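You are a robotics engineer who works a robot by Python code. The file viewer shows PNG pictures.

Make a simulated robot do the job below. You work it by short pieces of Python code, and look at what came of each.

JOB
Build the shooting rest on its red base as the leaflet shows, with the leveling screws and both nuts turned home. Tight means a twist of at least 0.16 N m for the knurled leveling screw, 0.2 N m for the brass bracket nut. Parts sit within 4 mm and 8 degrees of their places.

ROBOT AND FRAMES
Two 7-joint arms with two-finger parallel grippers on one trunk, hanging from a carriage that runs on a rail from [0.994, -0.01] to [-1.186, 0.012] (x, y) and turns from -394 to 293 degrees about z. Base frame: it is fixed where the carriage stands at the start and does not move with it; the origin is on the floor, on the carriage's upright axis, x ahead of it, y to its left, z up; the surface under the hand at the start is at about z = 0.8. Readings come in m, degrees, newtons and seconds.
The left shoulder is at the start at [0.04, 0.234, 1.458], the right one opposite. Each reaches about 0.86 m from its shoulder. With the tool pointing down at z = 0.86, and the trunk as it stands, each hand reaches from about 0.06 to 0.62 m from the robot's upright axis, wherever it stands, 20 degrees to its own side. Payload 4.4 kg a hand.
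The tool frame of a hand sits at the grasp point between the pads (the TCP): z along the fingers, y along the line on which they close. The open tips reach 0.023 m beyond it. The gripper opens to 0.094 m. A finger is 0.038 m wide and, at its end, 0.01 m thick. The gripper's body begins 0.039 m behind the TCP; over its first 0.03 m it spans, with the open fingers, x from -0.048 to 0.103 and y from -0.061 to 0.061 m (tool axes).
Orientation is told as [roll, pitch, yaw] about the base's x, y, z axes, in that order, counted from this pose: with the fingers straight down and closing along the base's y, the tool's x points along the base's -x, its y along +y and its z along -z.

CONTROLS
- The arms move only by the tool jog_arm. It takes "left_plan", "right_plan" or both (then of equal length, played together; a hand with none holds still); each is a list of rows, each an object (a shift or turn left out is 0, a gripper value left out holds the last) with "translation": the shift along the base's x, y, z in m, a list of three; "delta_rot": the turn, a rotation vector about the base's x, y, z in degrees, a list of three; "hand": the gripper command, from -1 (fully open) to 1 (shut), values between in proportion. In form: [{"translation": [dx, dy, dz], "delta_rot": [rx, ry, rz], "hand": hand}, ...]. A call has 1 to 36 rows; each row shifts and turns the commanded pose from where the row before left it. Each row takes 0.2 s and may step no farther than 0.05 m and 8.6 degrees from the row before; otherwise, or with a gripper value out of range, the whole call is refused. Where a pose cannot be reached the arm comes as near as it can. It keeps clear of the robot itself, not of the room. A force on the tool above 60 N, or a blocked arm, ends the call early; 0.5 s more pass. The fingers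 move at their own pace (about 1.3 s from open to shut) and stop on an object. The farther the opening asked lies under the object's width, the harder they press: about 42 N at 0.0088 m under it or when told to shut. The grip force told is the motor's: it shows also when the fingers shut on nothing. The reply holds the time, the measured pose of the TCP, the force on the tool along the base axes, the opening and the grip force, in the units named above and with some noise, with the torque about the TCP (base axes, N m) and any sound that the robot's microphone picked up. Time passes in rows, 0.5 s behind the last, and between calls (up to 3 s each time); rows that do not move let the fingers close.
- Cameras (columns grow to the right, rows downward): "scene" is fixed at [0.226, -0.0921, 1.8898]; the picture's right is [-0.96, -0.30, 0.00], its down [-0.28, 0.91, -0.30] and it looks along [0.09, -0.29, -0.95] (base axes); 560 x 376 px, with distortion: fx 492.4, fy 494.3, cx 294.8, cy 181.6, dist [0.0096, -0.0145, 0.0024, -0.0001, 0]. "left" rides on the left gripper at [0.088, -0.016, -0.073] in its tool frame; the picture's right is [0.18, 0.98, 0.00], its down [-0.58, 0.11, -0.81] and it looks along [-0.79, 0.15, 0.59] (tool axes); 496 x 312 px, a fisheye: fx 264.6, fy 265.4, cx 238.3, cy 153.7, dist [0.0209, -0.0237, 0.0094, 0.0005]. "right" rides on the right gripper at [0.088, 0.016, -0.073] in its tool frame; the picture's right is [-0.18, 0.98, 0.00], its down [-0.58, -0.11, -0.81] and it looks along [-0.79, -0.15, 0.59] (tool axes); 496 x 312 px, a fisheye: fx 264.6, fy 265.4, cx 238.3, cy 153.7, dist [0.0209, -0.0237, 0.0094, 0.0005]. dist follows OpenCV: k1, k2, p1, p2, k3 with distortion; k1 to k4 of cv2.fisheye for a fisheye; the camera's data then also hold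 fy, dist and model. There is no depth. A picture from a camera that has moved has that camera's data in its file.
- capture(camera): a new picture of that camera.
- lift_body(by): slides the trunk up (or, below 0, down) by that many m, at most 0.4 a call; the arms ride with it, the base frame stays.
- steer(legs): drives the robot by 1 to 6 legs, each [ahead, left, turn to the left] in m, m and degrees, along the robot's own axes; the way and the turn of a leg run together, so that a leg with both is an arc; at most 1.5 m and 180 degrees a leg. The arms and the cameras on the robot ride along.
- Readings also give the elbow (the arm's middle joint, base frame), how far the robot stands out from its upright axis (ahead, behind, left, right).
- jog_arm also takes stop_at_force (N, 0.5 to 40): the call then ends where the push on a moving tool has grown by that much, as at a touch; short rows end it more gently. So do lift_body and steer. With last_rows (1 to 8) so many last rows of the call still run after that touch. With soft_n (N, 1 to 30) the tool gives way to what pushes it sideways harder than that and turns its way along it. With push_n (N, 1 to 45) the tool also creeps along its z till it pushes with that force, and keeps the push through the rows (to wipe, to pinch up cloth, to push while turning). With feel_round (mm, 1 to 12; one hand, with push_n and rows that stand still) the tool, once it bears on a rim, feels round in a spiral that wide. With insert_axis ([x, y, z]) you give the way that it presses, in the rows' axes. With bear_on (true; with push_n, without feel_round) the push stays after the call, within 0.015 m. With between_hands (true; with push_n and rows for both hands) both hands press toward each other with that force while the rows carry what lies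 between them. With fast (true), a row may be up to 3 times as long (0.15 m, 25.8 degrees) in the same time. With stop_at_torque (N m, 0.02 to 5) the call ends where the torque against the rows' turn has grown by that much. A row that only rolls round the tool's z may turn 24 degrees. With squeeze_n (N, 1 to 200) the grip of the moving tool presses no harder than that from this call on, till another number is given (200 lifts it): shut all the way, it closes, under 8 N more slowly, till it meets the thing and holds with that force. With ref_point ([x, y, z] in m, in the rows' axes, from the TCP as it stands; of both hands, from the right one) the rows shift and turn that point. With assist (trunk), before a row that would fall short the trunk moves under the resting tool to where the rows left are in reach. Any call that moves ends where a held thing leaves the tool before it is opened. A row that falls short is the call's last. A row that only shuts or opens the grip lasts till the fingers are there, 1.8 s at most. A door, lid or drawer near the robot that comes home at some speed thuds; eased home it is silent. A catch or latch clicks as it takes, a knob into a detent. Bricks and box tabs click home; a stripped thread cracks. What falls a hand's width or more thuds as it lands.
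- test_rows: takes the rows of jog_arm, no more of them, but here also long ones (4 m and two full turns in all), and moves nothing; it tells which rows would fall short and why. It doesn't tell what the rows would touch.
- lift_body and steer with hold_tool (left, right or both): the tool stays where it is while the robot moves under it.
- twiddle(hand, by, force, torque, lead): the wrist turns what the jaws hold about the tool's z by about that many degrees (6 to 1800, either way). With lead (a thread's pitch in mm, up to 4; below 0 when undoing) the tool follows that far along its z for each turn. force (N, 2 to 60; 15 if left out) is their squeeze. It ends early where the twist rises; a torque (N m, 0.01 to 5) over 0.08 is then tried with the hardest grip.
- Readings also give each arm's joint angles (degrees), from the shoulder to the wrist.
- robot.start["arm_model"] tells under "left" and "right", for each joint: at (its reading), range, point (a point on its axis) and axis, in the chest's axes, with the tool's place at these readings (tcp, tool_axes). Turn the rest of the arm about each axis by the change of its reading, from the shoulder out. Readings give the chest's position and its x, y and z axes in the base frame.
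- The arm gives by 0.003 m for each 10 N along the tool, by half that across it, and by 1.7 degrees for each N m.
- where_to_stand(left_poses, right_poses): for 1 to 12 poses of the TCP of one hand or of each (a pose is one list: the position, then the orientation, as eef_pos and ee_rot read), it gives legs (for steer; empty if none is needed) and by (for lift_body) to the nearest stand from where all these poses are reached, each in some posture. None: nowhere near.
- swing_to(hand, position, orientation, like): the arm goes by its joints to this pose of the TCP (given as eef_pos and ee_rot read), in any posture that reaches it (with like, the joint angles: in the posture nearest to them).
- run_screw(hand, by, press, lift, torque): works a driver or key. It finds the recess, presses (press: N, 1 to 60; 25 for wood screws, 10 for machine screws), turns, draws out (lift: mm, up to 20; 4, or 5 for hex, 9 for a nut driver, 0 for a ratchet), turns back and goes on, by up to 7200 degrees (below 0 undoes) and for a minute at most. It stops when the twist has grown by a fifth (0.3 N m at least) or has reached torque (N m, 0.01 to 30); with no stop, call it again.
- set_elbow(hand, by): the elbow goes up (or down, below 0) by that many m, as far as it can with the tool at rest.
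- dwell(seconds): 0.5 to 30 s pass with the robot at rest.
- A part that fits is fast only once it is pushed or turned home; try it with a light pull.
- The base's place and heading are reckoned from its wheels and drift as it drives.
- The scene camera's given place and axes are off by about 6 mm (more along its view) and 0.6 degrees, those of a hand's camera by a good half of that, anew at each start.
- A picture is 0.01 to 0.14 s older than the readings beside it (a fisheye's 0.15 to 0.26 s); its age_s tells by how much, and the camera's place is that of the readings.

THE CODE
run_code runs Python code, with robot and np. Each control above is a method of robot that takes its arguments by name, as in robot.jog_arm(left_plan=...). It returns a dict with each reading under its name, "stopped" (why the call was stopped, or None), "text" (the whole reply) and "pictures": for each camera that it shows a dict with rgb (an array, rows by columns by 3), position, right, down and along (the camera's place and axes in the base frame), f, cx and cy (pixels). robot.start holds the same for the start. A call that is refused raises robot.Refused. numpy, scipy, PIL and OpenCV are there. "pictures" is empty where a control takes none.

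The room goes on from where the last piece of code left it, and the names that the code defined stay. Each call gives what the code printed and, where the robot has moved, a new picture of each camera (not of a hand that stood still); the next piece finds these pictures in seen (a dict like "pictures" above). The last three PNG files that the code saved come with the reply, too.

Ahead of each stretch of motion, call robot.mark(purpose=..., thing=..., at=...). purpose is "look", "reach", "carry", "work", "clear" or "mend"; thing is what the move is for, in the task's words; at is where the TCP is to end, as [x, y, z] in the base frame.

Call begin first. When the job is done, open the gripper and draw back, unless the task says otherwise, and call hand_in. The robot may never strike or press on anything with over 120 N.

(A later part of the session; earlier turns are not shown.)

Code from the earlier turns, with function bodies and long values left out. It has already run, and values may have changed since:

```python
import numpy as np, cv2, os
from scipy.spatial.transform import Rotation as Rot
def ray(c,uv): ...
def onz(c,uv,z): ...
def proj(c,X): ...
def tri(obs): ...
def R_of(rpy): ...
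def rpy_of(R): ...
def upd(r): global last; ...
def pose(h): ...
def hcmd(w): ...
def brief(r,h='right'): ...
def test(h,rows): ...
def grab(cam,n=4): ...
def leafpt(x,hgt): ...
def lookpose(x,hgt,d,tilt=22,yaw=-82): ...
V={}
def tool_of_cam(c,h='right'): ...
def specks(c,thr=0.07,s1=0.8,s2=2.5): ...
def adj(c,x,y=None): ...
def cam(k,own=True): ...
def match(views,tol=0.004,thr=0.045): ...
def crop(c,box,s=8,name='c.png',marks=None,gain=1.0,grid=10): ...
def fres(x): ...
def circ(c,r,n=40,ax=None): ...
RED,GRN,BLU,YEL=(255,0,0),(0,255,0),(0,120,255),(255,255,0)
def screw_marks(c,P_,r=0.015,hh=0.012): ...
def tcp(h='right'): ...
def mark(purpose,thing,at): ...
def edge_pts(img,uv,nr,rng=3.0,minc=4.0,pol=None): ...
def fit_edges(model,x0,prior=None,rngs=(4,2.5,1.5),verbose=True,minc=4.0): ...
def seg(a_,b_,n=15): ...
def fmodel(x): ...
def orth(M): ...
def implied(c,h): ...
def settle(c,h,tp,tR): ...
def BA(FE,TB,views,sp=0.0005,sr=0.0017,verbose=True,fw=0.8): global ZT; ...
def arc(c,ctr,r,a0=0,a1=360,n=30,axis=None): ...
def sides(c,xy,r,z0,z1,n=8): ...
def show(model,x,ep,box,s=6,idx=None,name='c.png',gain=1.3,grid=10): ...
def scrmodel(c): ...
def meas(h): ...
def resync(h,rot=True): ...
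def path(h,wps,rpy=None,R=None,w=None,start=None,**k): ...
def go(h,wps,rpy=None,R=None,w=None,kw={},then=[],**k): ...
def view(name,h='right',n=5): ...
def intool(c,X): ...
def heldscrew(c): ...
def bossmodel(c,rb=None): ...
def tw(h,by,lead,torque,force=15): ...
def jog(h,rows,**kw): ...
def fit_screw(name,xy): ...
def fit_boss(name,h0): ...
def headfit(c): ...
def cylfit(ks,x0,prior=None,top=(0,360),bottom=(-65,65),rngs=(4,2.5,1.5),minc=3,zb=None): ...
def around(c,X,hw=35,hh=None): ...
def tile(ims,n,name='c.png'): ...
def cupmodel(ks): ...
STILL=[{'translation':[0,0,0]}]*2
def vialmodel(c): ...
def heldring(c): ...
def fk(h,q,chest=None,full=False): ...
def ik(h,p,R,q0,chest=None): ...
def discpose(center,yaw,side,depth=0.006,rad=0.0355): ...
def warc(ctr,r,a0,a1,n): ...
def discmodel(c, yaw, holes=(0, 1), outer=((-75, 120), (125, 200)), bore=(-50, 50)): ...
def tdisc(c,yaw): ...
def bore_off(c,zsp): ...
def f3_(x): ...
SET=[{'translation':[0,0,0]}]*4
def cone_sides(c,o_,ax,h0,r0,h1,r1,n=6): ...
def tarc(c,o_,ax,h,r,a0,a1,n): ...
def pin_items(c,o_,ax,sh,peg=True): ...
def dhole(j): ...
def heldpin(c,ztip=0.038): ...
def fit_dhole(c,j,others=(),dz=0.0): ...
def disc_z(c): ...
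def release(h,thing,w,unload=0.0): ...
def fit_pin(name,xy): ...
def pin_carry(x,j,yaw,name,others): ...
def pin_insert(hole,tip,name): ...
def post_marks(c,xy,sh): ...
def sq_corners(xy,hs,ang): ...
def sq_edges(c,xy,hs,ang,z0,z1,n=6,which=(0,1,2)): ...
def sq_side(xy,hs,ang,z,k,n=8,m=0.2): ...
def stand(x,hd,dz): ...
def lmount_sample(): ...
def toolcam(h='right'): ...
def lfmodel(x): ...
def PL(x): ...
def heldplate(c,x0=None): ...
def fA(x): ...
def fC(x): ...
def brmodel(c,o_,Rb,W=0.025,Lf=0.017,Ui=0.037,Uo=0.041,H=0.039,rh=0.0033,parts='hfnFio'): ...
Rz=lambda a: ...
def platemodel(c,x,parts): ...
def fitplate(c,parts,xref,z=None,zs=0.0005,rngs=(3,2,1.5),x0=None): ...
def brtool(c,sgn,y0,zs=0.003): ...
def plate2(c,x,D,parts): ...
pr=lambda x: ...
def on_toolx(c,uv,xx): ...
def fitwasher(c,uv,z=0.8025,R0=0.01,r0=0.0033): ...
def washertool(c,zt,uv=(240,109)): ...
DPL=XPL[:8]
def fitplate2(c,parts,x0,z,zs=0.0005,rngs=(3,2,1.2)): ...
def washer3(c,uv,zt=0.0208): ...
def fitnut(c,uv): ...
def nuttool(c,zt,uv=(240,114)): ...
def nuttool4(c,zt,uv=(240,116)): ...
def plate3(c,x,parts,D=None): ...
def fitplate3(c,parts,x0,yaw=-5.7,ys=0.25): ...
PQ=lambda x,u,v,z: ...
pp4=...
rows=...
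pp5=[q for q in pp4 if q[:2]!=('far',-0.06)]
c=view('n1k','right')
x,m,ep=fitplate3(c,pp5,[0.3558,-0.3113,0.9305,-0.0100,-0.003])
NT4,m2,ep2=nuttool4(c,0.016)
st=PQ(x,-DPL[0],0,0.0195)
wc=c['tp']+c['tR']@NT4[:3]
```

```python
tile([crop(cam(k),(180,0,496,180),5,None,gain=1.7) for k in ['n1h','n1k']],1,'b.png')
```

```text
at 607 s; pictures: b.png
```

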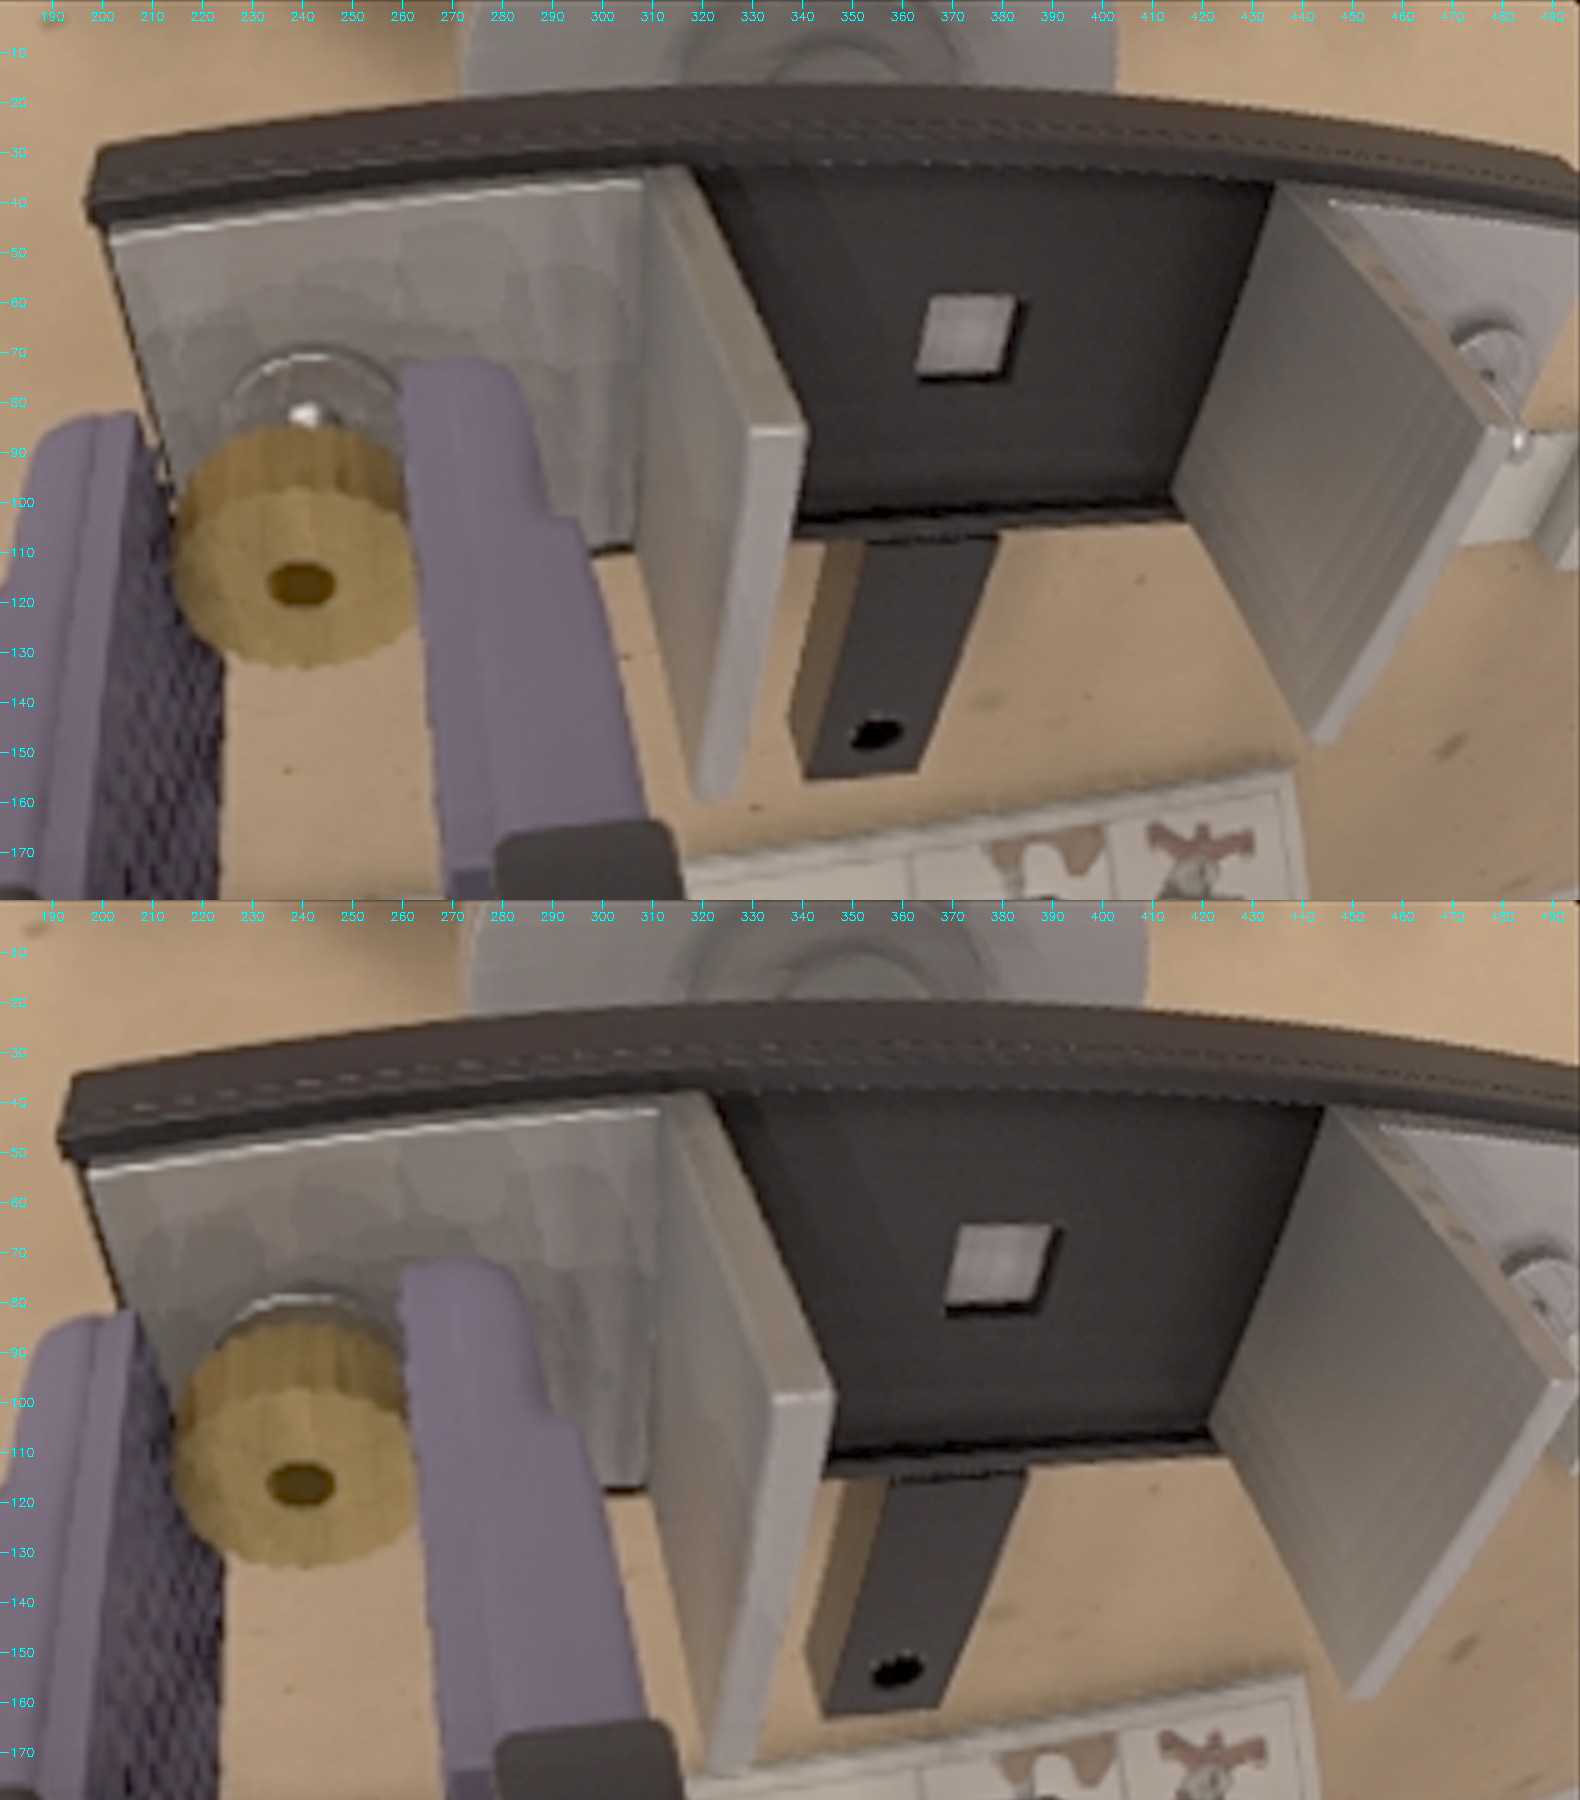

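```python
RP=lambda x:Rz(x[3]*10)@Rot.from_euler('y',x[4]*10).as_matrix()@Rot.from_euler('x',x[5]*10).as_matrix()
PQ6=lambda x,u,v,z:np.array(x[:3])+RP(x)@np.array([u,v,z])
def plate6(c,x,E,parts):
    s,rs,hs,hL,hw,hl,tb,wi=DPL; tw_,zt,vh,rh,vt,uo,Hu=E; img=c['rgb']; Rr=RP(x); o_=np.array(x[:3])
    Q=lambda u,v,z:o_+Rr@np.array([u,v,z]); out=[]
    for p in parts:
        k=p[0]
        if k=='end': out.append((img,c,*seg(Q(p[1]*hL,p[2],0),Q(p[1]*hL,p[3],0),8)))
        if k=='far': out.append((img,c,*seg(Q(p[1],-hw,hl),Q(p[2],-hw,hl),10)))
        if k=='nb': out.append((img,c,*seg(Q(p[1],hw,-tb),Q(p[2],hw,-tb),12)))
        if k=='nl': out.append((img,c,*seg(Q(p[1],wi,hl),Q(p[2],wi,hl),12)))
        if k=='ts': out.append((img,c,*seg(Q(p[1]*tw_,-0.036,zt),Q(p[1]*tw_,-0.078,zt),12)))
        if k=='te': out.append((img,c,*seg(Q(-0.008,-vt,zt),Q(0.008,-vt,zt),6)))
        if k=='th': P_,T_=warc([0,-vh,zt],rh,0,360,14); out.append((img,c,o_+P_@Rr.T,T_@Rr.T))
    return out
E0=np.array([0.0103,0.0,0.072,0.0043,0.0835,0.036,0.043])
pk=pp5+[('ts',1),('ts',-1),('te',),('th',)]
ks=['w2h','w2i','w2j','n1h','n1j','n1k']; cs={k:cam(k) for k in ks}
def m(x):
    out=[]
    for i,k in enumerate(ks): out+=plate6(cs[k],x[5+6*i:11+6*i],np.r_[x[:5],0,0],pk)
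    return out
x0=list(E0[:5])
for k,pt in zip(ks,[0,0,-0.003,-0.001,-0.004,-0.001]):
    dm=cs[k]['tp']-cs[k]['meas'][0]; x0+=list(np.array([0.356,-0.3115,0.9306])+dm)+[-0.0099,pt,0]
def pr(x):
    o=[x[1]/0.002]
    for i,k in enumerate(ks):
        dm=cs[k]['tp']-cs[k]['meas'][0]; o+=[(x[7+6*i]-0.9305-dm[2])/0.0005,x[10+6*i]/(0.0005 if i<2 else 0.003)]
    return o
x,ep=fit_edges(m,np.array(x0),pr,rngs=(4,2.5,1.2),minc=2.5,verbose=False); print(x[:5]); EPL=np.r_[x[:5],0,0]
for i,k in enumerate(ks):
    xx=x[5+6*i:11+6*i]; c=cs[k]; T=[0.0032,-0.0001,0.0208] if k[0]=='w' else [-0.0003,-0.0003,0.016]; wc=c['tp']+c['tR']@np.array(T); dm=c['meas'][0]-c['tp']
    print(k,(xx[:3]+dm).round(4),'yaw,pitch,roll',np.degrees(xx[3:]*10).round(2),'stud top - part',((PQ6(xx,-DPL[0],0,0.0195)-wc)*1e3).round(2))
n=len(pk); show(m,x,ep,(180,0,496,180),5,idx=range(5*n,6*n),name='b.png',gain=1.7)
```

```text
[ 0.0131 -0.0004  0.073   0.0001  0.0876]
w2h [ 0.3555 -0.3119  0.9306] yaw,pitch,roll [-5.33 -0.26  0.19] stud top - part [-1.09 -2.43 -8.88]
w2i [ 0.3556 -0.3111  0.9303] yaw,pitch,roll [-5.46 -0.16 -0.23] stud top - part [-0.21 -0.62 -4.26]
w2j [ 0.3551 -0.3118  0.9307] yaw,pitch,roll [-5.08 -3.39 -0.  ] stud top - part [-1.3  -0.52  9.65]
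n1h [ 0.3559 -0.3114  0.9303] yaw,pitch,roll [-5.72 -0.7  -0.01] stud top - part [  0.68  -0.05 -12.21]
n1j [ 0.3553 -0.3121  0.9313] yaw,pitch,roll [-6.27 -1.57  0.2 ] stud top - part [-0.18  0.53 -9.38]
n1k [ 0.3554 -0.312   0.9304] yaw,pitch,roll [-5.   -1.98 -0.01] stud top - part [-0.25  1.71 -3.46]
at 607 s; pictures: b.png
```

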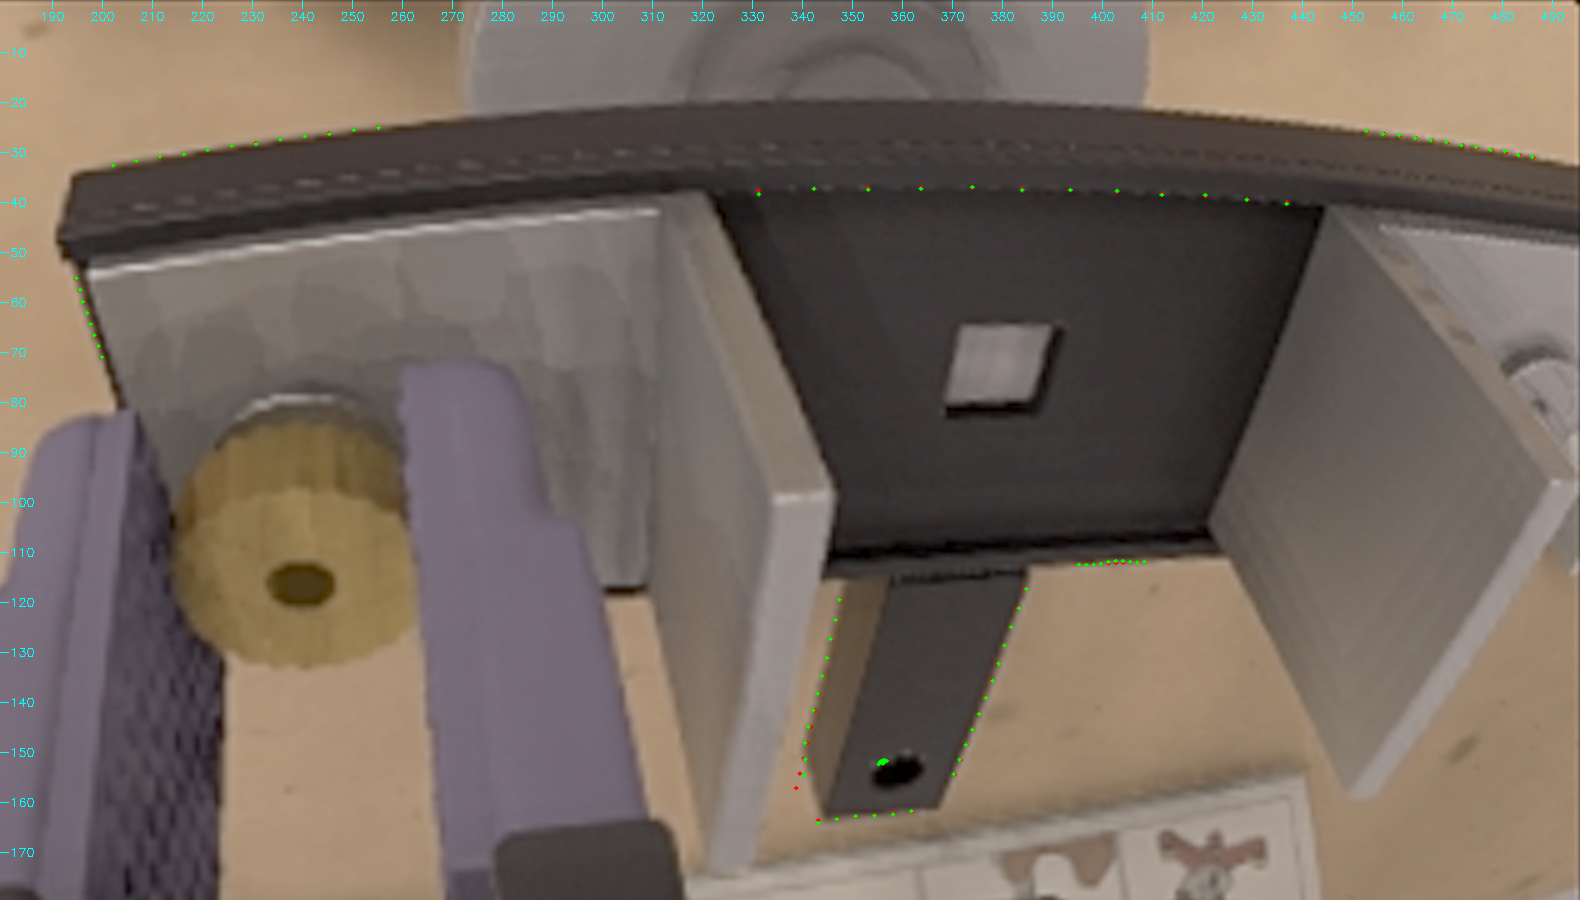

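```python
def plate6(c,x,E,parts):
    s,rs,hs,hL,hw,hl,tb,wi=DPL; tw_,zt,vh,rh,vt,zb=E[:6]; img=c['rgb']; Rr=RP(x); o_=np.array(x[:3])
    Q=lambda u,v,z:o_+Rr@np.array([u,v,z]); out=[]
    for p in parts:
        k=p[0]
        if k=='end': out.append((img,c,*seg(Q(p[1]*hL,p[2],0),Q(p[1]*hL,p[3],0),8)))
        if k=='far': out.append((img,c,*seg(Q(p[1],-hw,hl),Q(p[2],-hw,hl),10)))
        if k=='nb': out.append((img,c,*seg(Q(p[1],hw,-tb),Q(p[2],hw,-tb),12)))
        if k=='nl': out.append((img,c,*seg(Q(p[1],wi,hl),Q(p[2],wi,hl),12)))
        if k=='ts': out.append((img,c,*seg(Q(p[1]*tw_,-0.036,zt),Q(p[1]*tw_,-0.078,zt),12)))
        if k=='tb': out.append((img,c,*seg(Q(p[1]*tw_,-0.046,zb),Q(p[1]*tw_,-0.078,zb),12)))
        if k=='te': out.append((img,c,*seg(Q(-0.008,-vt,zt),Q(0.008,-vt,zt),6)))
        if k=='th': P_,T_=warc([0,-vh,zt],rh,0,360,14); out.append((img,c,o_+P_@Rr.T,T_@Rr.T))
    return out
c=cs['w2i']; xx=np.r_[0.3559,-0.3114,0.9299,-0.0097,0,0]
for uv in [(357,146.5),(344,156.5),(366,154.5)]:
    print(RP(xx).T@(onz(cam('n1h'),uv,0.9315)-[0.3565,-0.3117,0.9315]))
E0=np.array([0.0103,0.0,0.075,0.0043,0.0865,-0.010])
pk=pp5+[('ts',1),('tb',-1),('te',),('th',)]
def m(x):
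    out=[]
    for i,k in enumerate(ks): out+=plate6(cs[k],x[6+6*i:12+6*i],x[:6],pk)
    return out
x0=list(E0)
for k,pt,yw in zip(ks,[0,0,-0.003,-0.001,-0.004,-0.004],[-0.0097]*5+[-0.008]):
    dm=cs[k]['tp']-cs[k]['meas'][0]; x0+=list(np.array([0.356,-0.3115,0.9306])+dm)+[yw,pt,0]
def pr(x):
    o=[x[1]/0.001,(x[0]-0.0103)/0.0003,(x[3]-0.0043)/0.0002]
    for i,k in enumerate(ks):
        dm=cs[k]['tp']-cs[k]['meas'][0]; o+=[(x[8+6*i]-0.9305-dm[2])/0.0005,x[11+6*i]/(0.0005 if i<2 else 0.003)]
    return o
x,ep=fit_edges(m,np.array(x0),pr,rngs=(3,2,1.2),minc=2.5,verbose=False); print(x[:6]); EPL=x[:6]
for i,k in enumerate(ks):
    xx=x[6+6*i:12+6*i]; c=cs[k]; T=[0.0032,-0.0001,0.0208] if k[0]=='w' else [-0.0003,-0.0003,0.016]; wc=c['tp']+c['tR']@np.array(T); dm=c['meas'][0]-c['tp']
    print(k,(xx[:3]+dm).round(4),'yaw,pitch,roll',np.degrees(xx[3:]*10).round(2),'stud top - part',((PQ6(xx,-DPL[0],0,0.0195)-wc)*1e3).round(2))
n=len(pk); show(m,x,ep,(180,0,496,180),5,idx=range(5*n,6*n),name='b.png',gain=1.7)
```

```text
[ 0.0043 -0.0758  0.    ]
[-0.0046 -0.088   0.    ]
[ 0.0153 -0.0884  0.    ]
[ 0.0095  0.0049  0.0685  0.0041  0.0793 -0.0091]
w2h [ 0.3557 -0.3119  0.9308] yaw,pitch,roll [-5.51  0.13 -0.09] stud top - part [-0.79 -2.07 -8.17]
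w2i [ 0.3558 -0.311   0.9305] yaw,pitch,roll [-5.69  0.34 -0.2 ] stud top - part [ 0.22 -0.27 -3.37]
w2j [ 0.3559 -0.3117  0.9312] yaw,pitch,roll [-5.81 -2.04  0.44] stud top - part [-0.08  0.46 11.93]
n1h [ 0.3561 -0.3114  0.9306] yaw,pitch,roll [-6.03 -0.02 -0.3 ] stud top - part [  1.19   0.5  -11.07]
n1j [ 0.3553 -0.312   0.9314] yaw,pitch,roll [-6.08 -1.95  0.23] stud top - part [-0.41  0.32 -9.88]
n1k [ 0.3559 -0.3119  0.9307] yaw,pitch,roll [-5.51 -0.97  0.1 ] stud top - part [ 0.58  2.45 -1.8 ]
at 607 s; pictures: b.png
```

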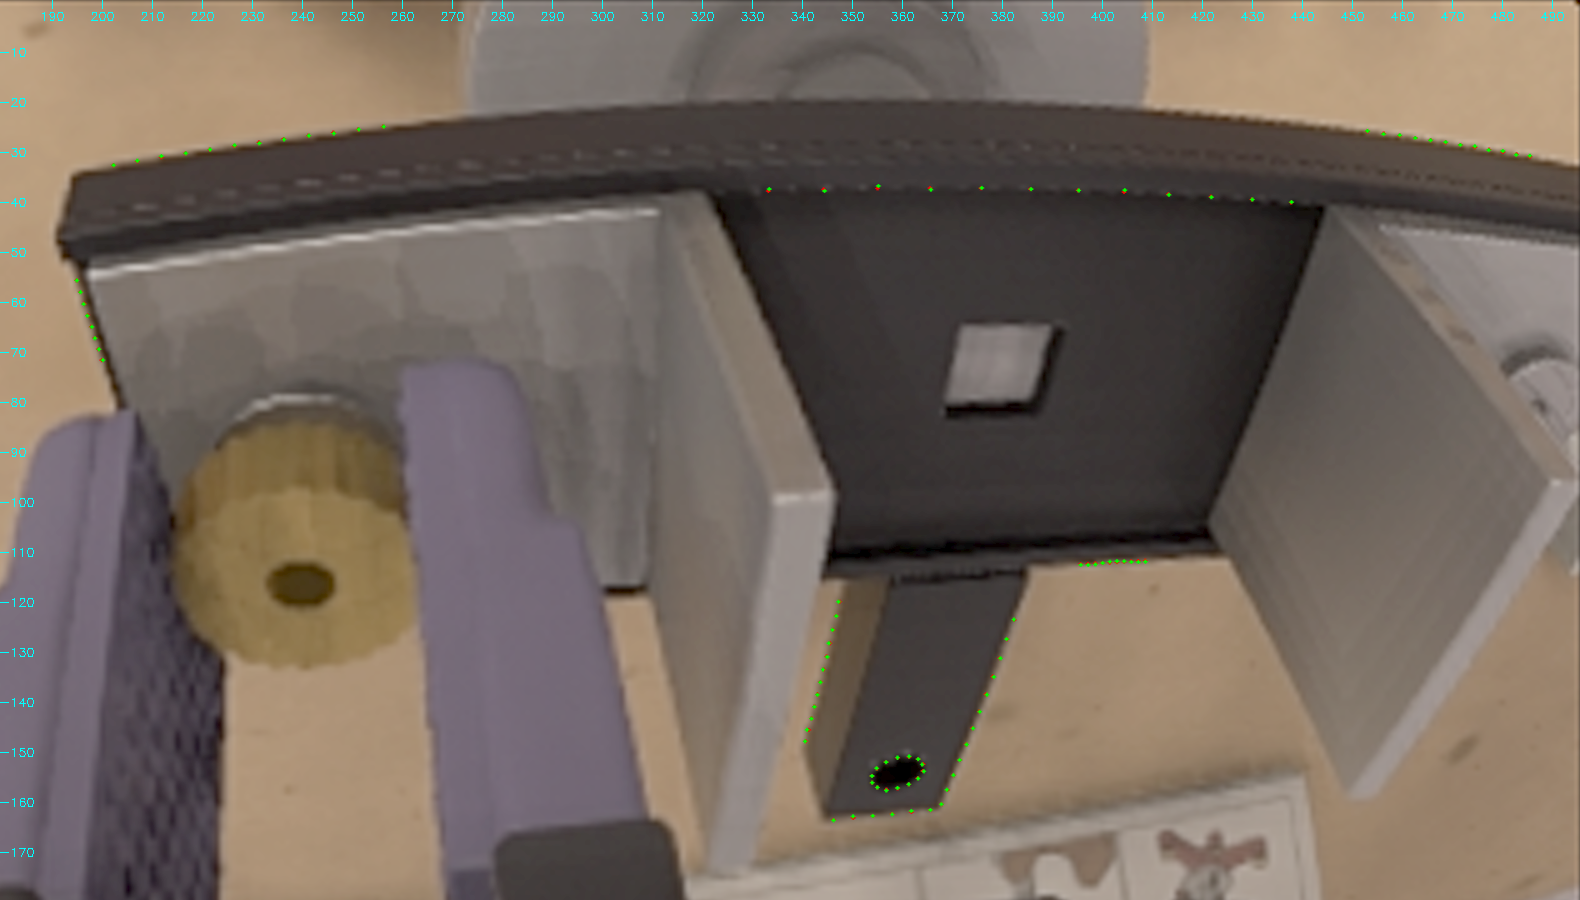

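```python
def camm(k):
    v=dict(V[k]); settle(v,v['hand'],v['meas'][0],v['meas'][1]); return cam(v)
ims=[]
for k in ['w2h','w2j','b1h','b2h','b2j','w1h','n1b','n1g']:
    c=camm(k); P_=[0.0912,-0.4428,0.808] if k[0]!='n' else [0.04,-0.464,0.808]
    ims.append(crop(c,around(c,P_,22),10,None,[(proj(c,circ([P_[0],P_[1],0.8096],0.0125,20)),RED)] if k[0]!='n' else None,gain=1.5))
tile(ims,4,'b.png')
```

```text
at 607 s; pictures: b.png
```

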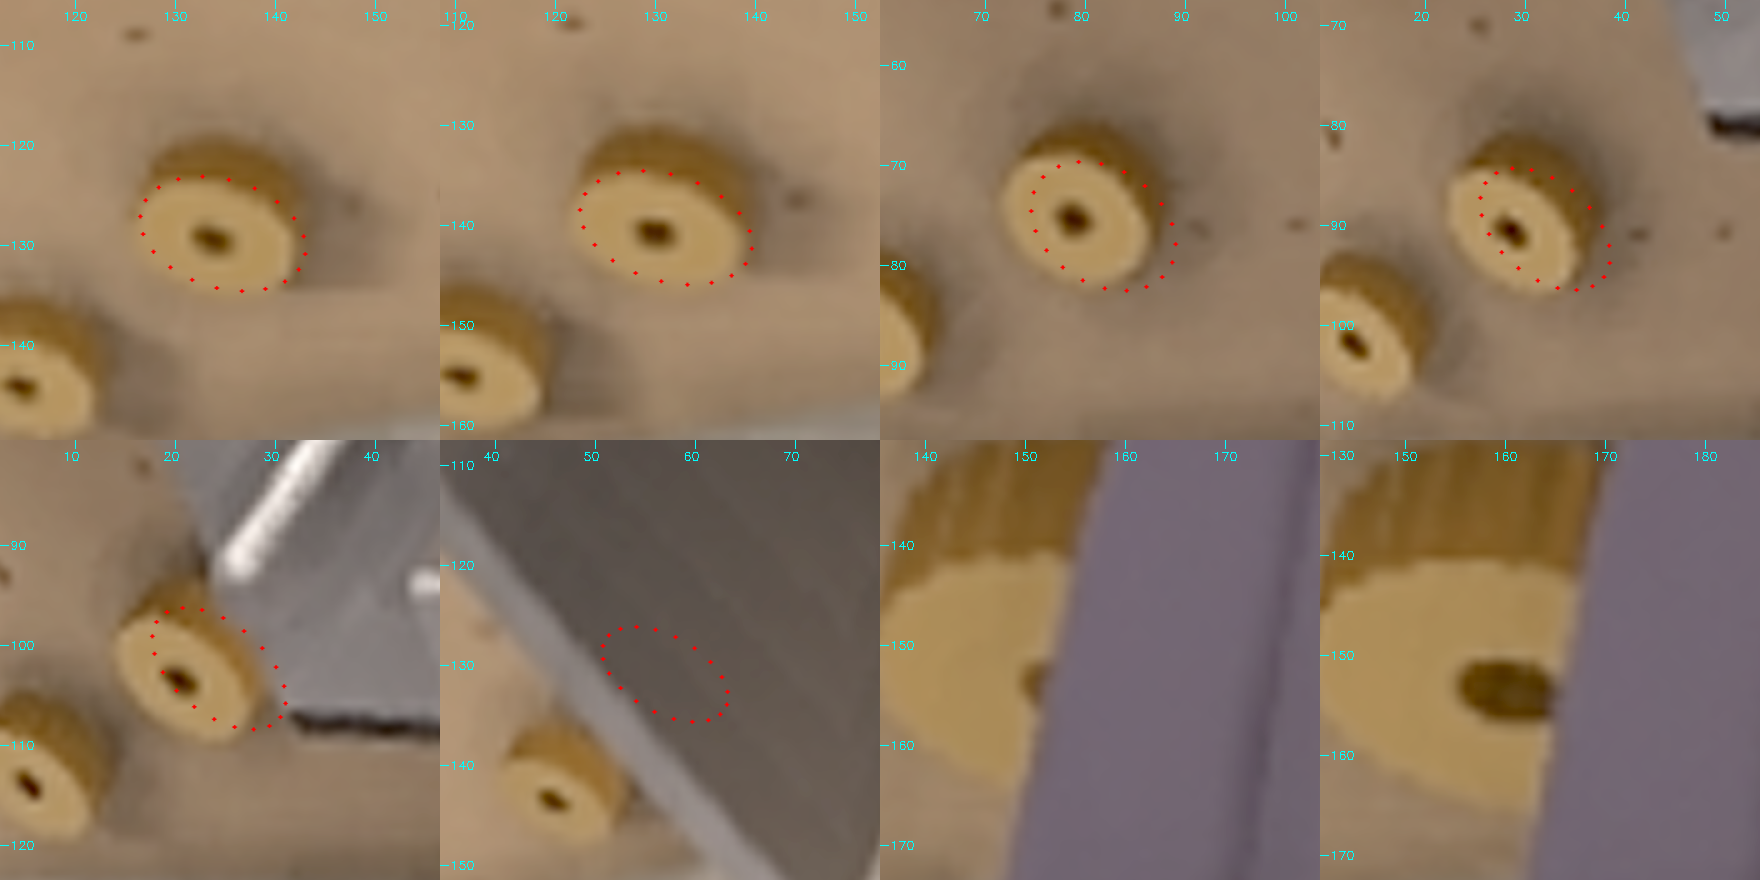

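```python
def tri2(obs):
    A=np.zeros((3,3)); b=np.zeros(3); L=[]
    for k,uv in obs:
        c=camm(k); d=ray(c,uv)[0]; o_=np.array(c['position']); L.append((o_,d))
    P_=np.array([0.09,-0.44,0.81])
    for it in range(3):
        A=np.zeros((3,3)); b=np.zeros(3)
        for o_,d in L:
            w_=1/(0.0005**2+(np.linalg.norm(P_-o_)*0.002)**2); M=(np.eye(3)-np.outer(d,d))*w_; A+=M; b+=M@o_
        P_=np.linalg.solve(A,b)
    print(P_,'sd',(np.sqrt(np.diag(np.linalg.inv(A)))*1e3).round(2),'res mm',[round(np.linalg.norm(np.cross(P_-o_,d))*1e3,2) for o_,d in L]); return P_
tri2([('n1a',(241,75.7)),('n1b',(237.2,116.2)),('w2h',(133.7,129.5)),('w2j',(130,140.7))])
tri2([('n1a',(241,75.7)),('n1b',(237.2,116.2)),('w2h',(133.7,129.5)),('w2j',(130,140.7)),('b1h',(78.8,75.5)),('b2h',(28.6,90.7)),('b2j',(20.5,103.5))])
tri2([('n1g',(160.6,153.5)),('w2h',(114.5,144)),('w2j',(110.7,155)),('w1h',(46.3,143.6))])
print([k for k in V if 'meas' not in V[k]])
```

```text
[ 0.0917 -0.4405  0.8122] sd [0.51 1.07 1.17] res mm [np.float64(0.29), np.float64(0.29), np.float64(0.35), np.float64(0.13)]
[ 0.0923 -0.4375  0.8155] sd [0.47 0.72 0.79] res mm [np.float64(0.61), np.float64(0.62), np.float64(1.68), np.float64(1.98), np.float64(1.71), np.float64(1.08), np.float64(1.81)]
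[ 0.0386 -0.4634  0.8101] sd [1.47 1.71 1.49] res mm [np.float64(0.25), np.float64(0.04), np.float64(0.11), np.float64(0.82)]
['L3', 'a1', 'a2', 's_a2', 'R0', 'S', 'S1', 'L1', 'L2', 'b1', 'b1b', 'S5', 'S6', 'S7', 'S8']
at 607 s; pictures: none, as the robot has not moved
```

```python
def nuttool5(c,zt,uv,zs=0.0002):
    img=c['rgb']; ax=-c['tR'][:,2]
    p=intool(c,onz(c,uv,(c['tp']+c['tR']@np.array([0,0,zt]))[2]))
    def m(x):
        o_=c['tp']+c['tR']@np.array(x[:3])
        return [(img,c,*tarc(c,o_,ax,0,0.0122,-45,45,16)),(img,c,*tarc(c,o_,ax,0,0.0122,140,220,16)),(img,c,*tarc(c,o_,ax,0,0.0031,0,360,18)),(img,c,*tarc(c,o_,ax,-0.0091,0.0122,-45,45,16))]
    x,ep=fit_edges(m,[p[0],p[1],zt],lambda x:[(x[2]-zt)/zs],rngs=(2,1.2),minc=2.5); return x,m,ep
nuttool5(cam('n1k'),0.0137,(240,116.3))
mark('work','first brass nut',[0.2783,-0.3043,0.962])
r=jog('right',[{'hand':hcmd(0.030)},{'translation':[0.0002,0.0024,0]}]+SET,squeeze_n=200)
c=view('n1m','right')
NT,m,ep=nuttool5(c,0.0137+(c['meas'][0][2]-V['n1k']['meas'][0][2]),(240.5,119.5))
show(m,NT,ep,(180,50,350,180),7,name='b.png',gain=1.4)
```

```text
fit [ 0.0018 -0.0001  0.014 ] sd [0.3  0.09 0.32] n [16, 16, 18, 16] med px 0.23023347213587075
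t 609.0 stop: None | right pos [0.2765, -0.3048, 0.9669] rot [0.5, 0.0, -93.9] F [-0.3, 0.1, 0.4] M [0.01, 0.02, -0.01] w 0.0302 g 0.1 q [37.6, 34.0, -82.3, 125.5, 41.7, -94.8, 106.1]
   >> right joints allow a turn about the tool's z of: [100.0, -320.0]
   meas [ 0.2775 -0.3049  0.9667] [  0.44  -0.03 -93.94] meas-cmd mm [-0.8 -0.7  0.1] chest z 1.3797
fit [-0.0004  0.0004  0.0131] sd [0.27 0.07 0.28] n [16, 16, 18, 16] med px 0.20278466181539387
at 609 s; pictures: scene, right, b.png
```

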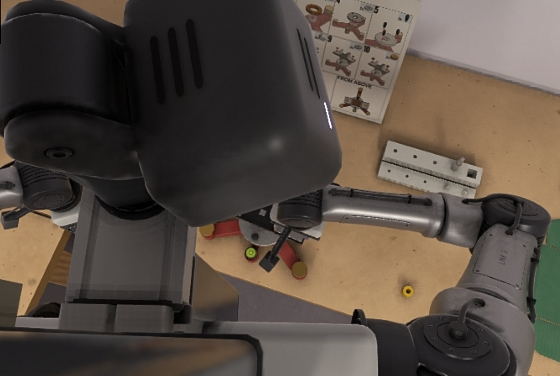

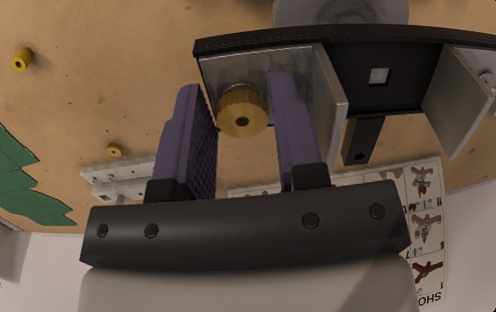

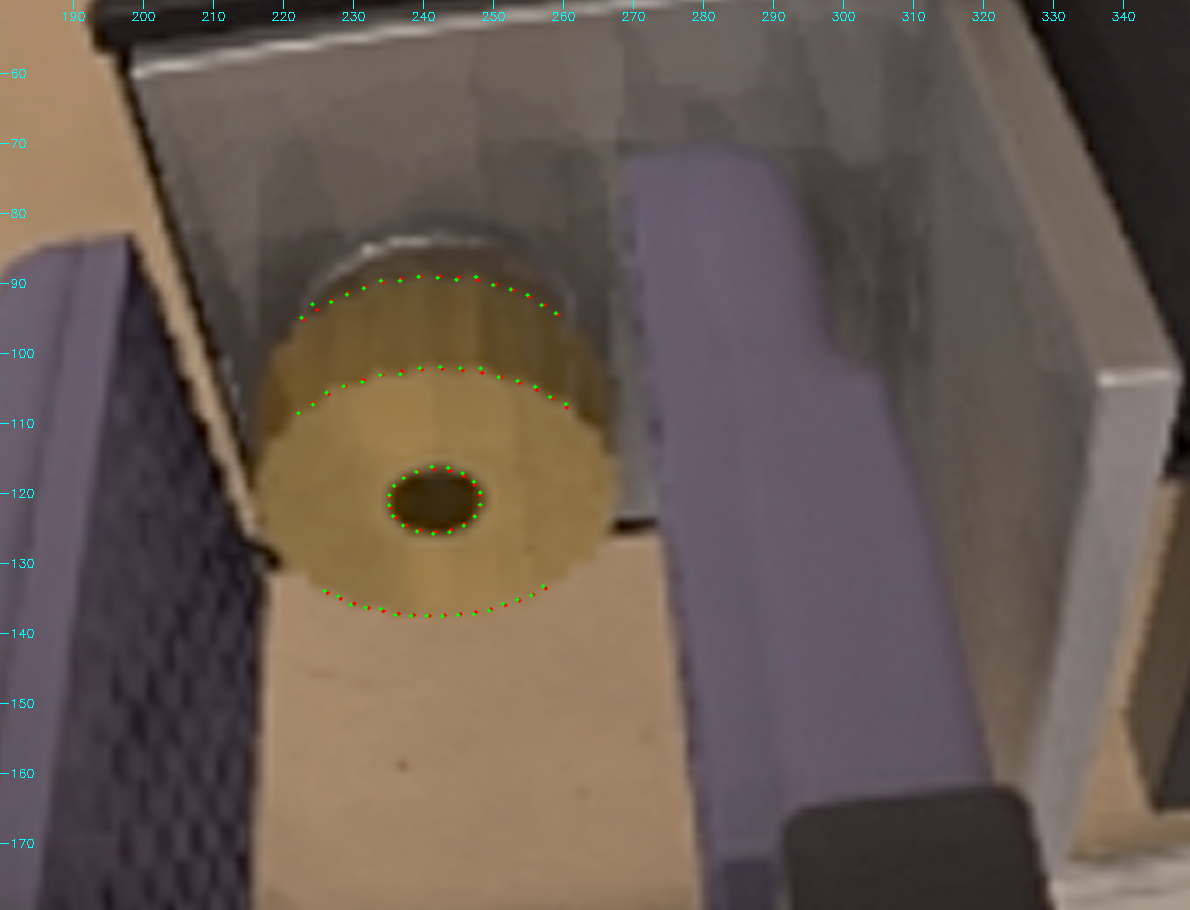

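```python
r=tw('right',1800,1.0,0.26)
c=view('n1n','right')
crop(c,(100,0,400,200),5,'b.png',gain=1.5)
```

```text
t 673.4 stop: None | right pos [0.276, -0.3038, 0.9611] rot [-0.3, 0.5, 163.1] F [0.0, 0.2, -0.3] M [-0.02, 0.01, 0.01] w 0.036 g 0.1 q [-1.4, 12.6, -37.1, 124.8, 10.6, -115.2, 165.5]
   >> fingers rolled: 762.0 | strokes: 8
   meas [ 0.2765 -0.305   0.9601] [ -0.28   0.5  163.21] meas-cmd mm [-1.8 -0.8 -6.6]
at 673 s; pictures: scene, right, b.png
```

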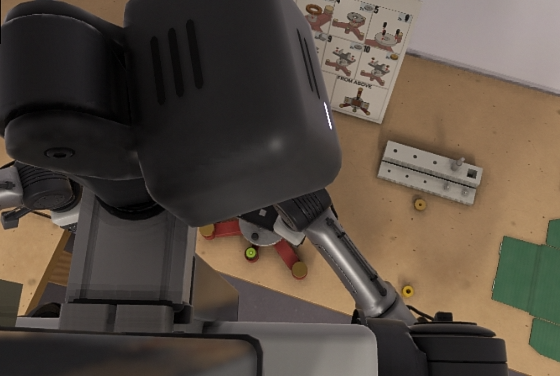

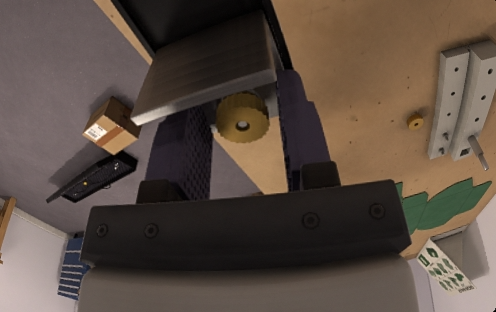

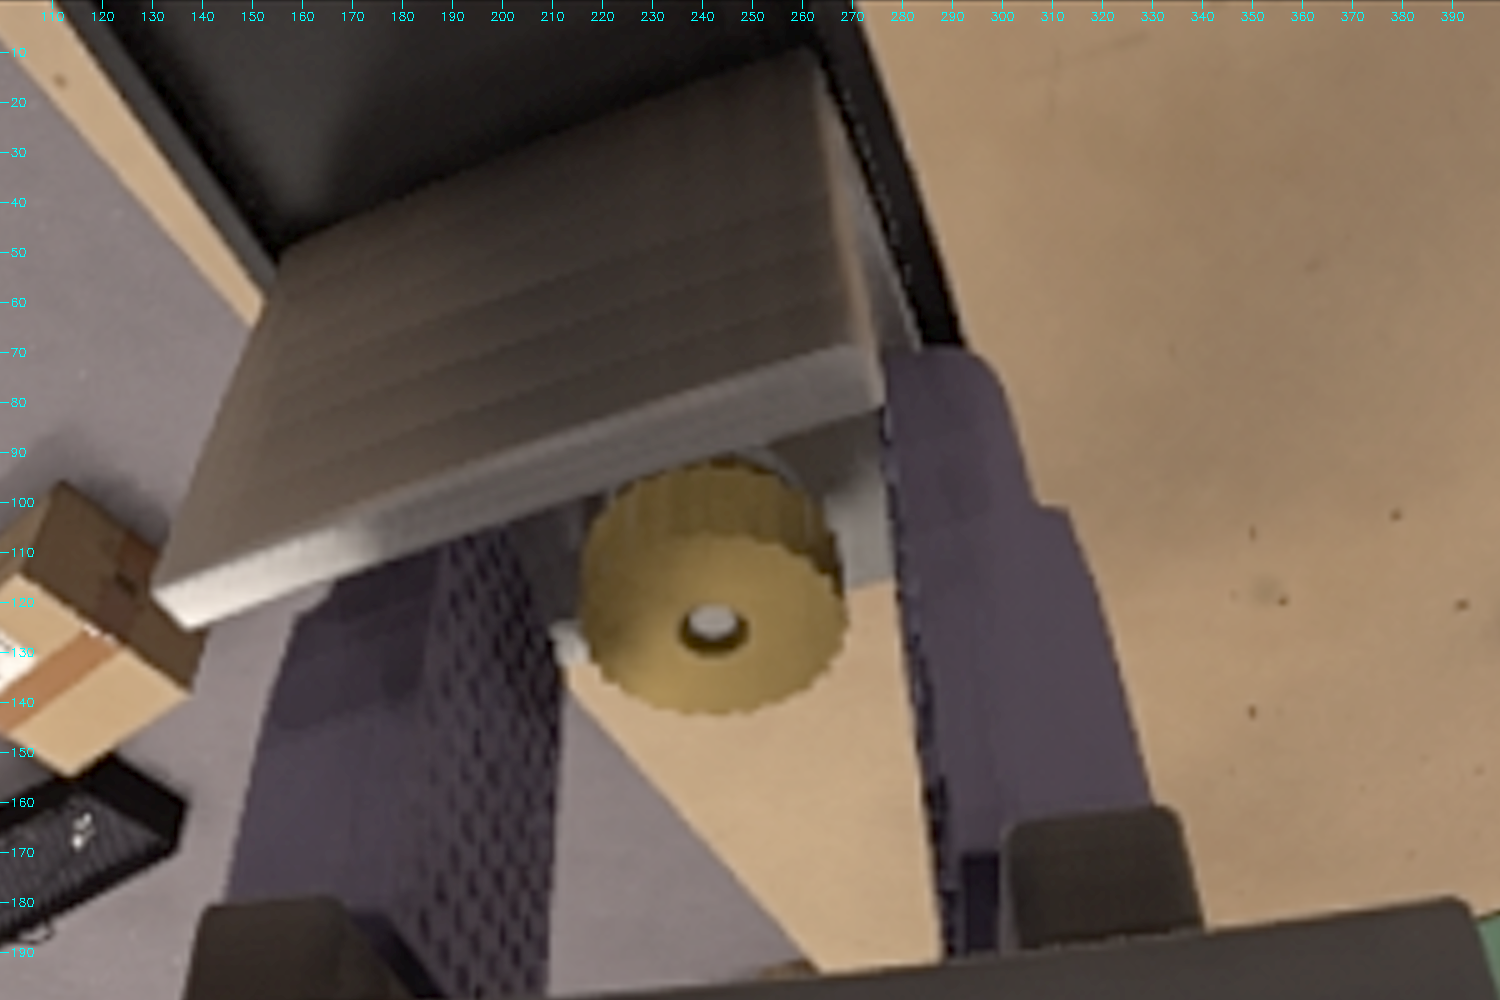

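```python
print(r['text'])
c=cam('n1n')
def nutfree(c,zt,uv,zs=0.003):
    img=c['rgb']; ax=-c['tR'][:,2]
    p=intool(c,onz(c,uv,(c['tp']+c['tR']@np.array([0,0,zt]))[2]))
    def m(x):
        o_=c['tp']+c['tR']@np.array(x[:3])
        return [(img,c,*tarc(c,o_,ax,0,0.0122,0,360,60)),(img,c,*tarc(c,o_,ax,0,0.0031,90,270,10)),(img,c,*tarc(c,o_,ax,-0.0091,0.0122,-45,45,16))]
    x,ep=fit_edges(m,[p[0],p[1],zt],lambda x:[(x[2]-zt)/zs],rngs=(2,1.2),minc=2.5); return x,m,ep
xa,_,_=nutfree(cam('n1m'),0.0133,(241.7,121))
xb,m,ep=nutfree(c,0.011,(242.2,125.6))
for k,q in [('n1m',xa),('n1n',xb)]: print(k,'nut top world',V[k]['meas'][0]+V[k]['meas'][1]@q)
show(m,xb,ep,(200,80,290,160),11,name='b.png',gain=1.4)
```

```text
time_s: 673.4
left_eef_pos: [0.6758, -0.2123, 0.97]
left_ee_rot: [0.0, 0.0, -146.9]
left_contact_force: [0.2, -0.6, -0.3]
left_mean force: [-0.01, -0.06, 0.09]
left_moment: [-0.03, 0.05, 0.0]
left_gripper_width: 0.0748
left_finger_force: 0.1
left_joint angles: [48.9, 69.0, -91.8, 126.2, 52.3, -67.9, -7.9]
left_elbow: [0.8821, -0.0028, 1.274]
right_eef_pos: [0.276, -0.3038, 0.9611]
right_ee_rot: [-0.3, 0.5, 163.1]
right_contact_force: [0.0, 0.2, -0.3]
right_mean force: [0.31, 0.39, -0.2]
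right_moment: [-0.02, 0.01, 0.01]
right_gripper_width: 0.036
right_finger_force: 0.1
right_joint angles: [-1.4, 12.6, -37.1, 124.8, 10.6, -115.2, 165.5]
right_elbow: [0.0143, -0.1387, 1.0087]
trunk travel left (down, up): [-0.597, 0.173]
robot x, y, heading: [0.2912, -0.0029, -74.1]
stands out: [0.375, 0.094, 0.643, 0.372]
chest position: [0.287, -0.0027, 1.3794]
chest axes: [[0.2774, -0.9608, 0.0], [0.9608, 0.2774, 0.0], [0.0, 0.0, 1.0]]
fingers rolled: 762.0
strokes: 8
fit [-0.0001  0.0006  0.0127] sd [0.24 0.05 0.24] n [60, 10, 16] med px 0.2072207001865942
fit [0.0012 0.0009 0.0085] sd [0.23 0.06 0.22] n [58, 10, 16] med px 0.21990904621755944
n1m nut top world [ 0.2782 -0.3051  0.9541]
n1n nut top world [ 0.2774 -0.3062  0.9516]
at 673 s; pictures: b.png
```

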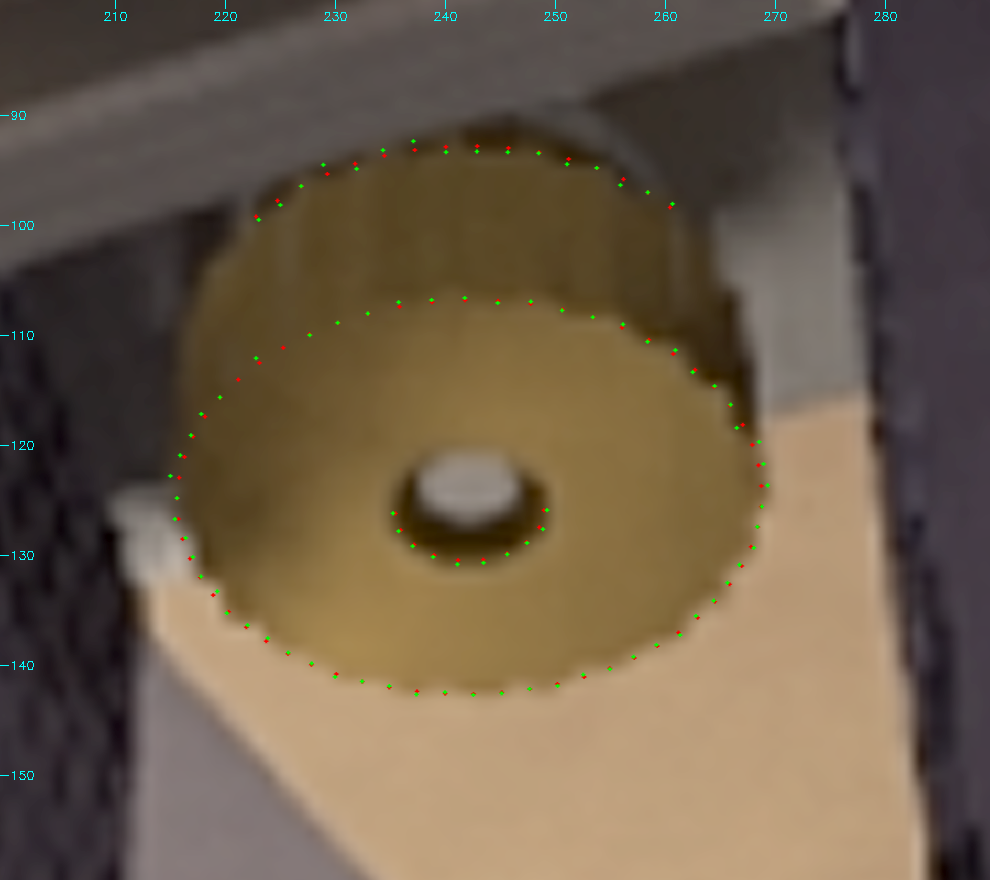

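```python
jog('right',[{'translation':[0.0006,-0.0006,0.003],'hand':hcmd(0.030)},{'translation':[0,0,0.003]}])
r=tw('right',1800,1.0,0.26)
c=view('n1o','right')
crop(c,(100,0,400,200),5,'b.png',gain=1.5)
```

```text
t 674.8 stop: None | right pos [0.2781, -0.3045, 0.9662] rot [-0.3, 0.5, 163.1] F [-0.9, -0.3, 0.5] M [0.0, 0.0, -0.01] w 0.0307 g 0.1 q [1.7, 15.8, -40.5, 125.4, 14.8, -115.1, 170.7]
   >> right joints allow a turn about the tool's z of: [0.0, -360.0]
   meas [ 0.2771 -0.3052  0.9658] [ -0.22   0.5  163.15] meas-cmd mm [-0.   0.4 -0.2] chest z 1.3797
t 737.8 stop: None | right pos [0.2768, -0.3033, 0.9598] rot [-0.1, 0.7, 133.3] F [-0.3, 0.4, 0.4] M [0.01, -0.01, 0.01] w 0.0375 g 0.1 q [-11.4, -3.7, -23.4, 124.7, -8.4, -114.8, 171.6]
   >> fingers rolled: 461.0 | strokes: 7
   meas [ 0.2767 -0.3041  0.9595] [ -0.11   0.7  133.35] meas-cmd mm [-0.4  1.6 -6.6]
at 738 s; pictures: scene, right, b.png
```

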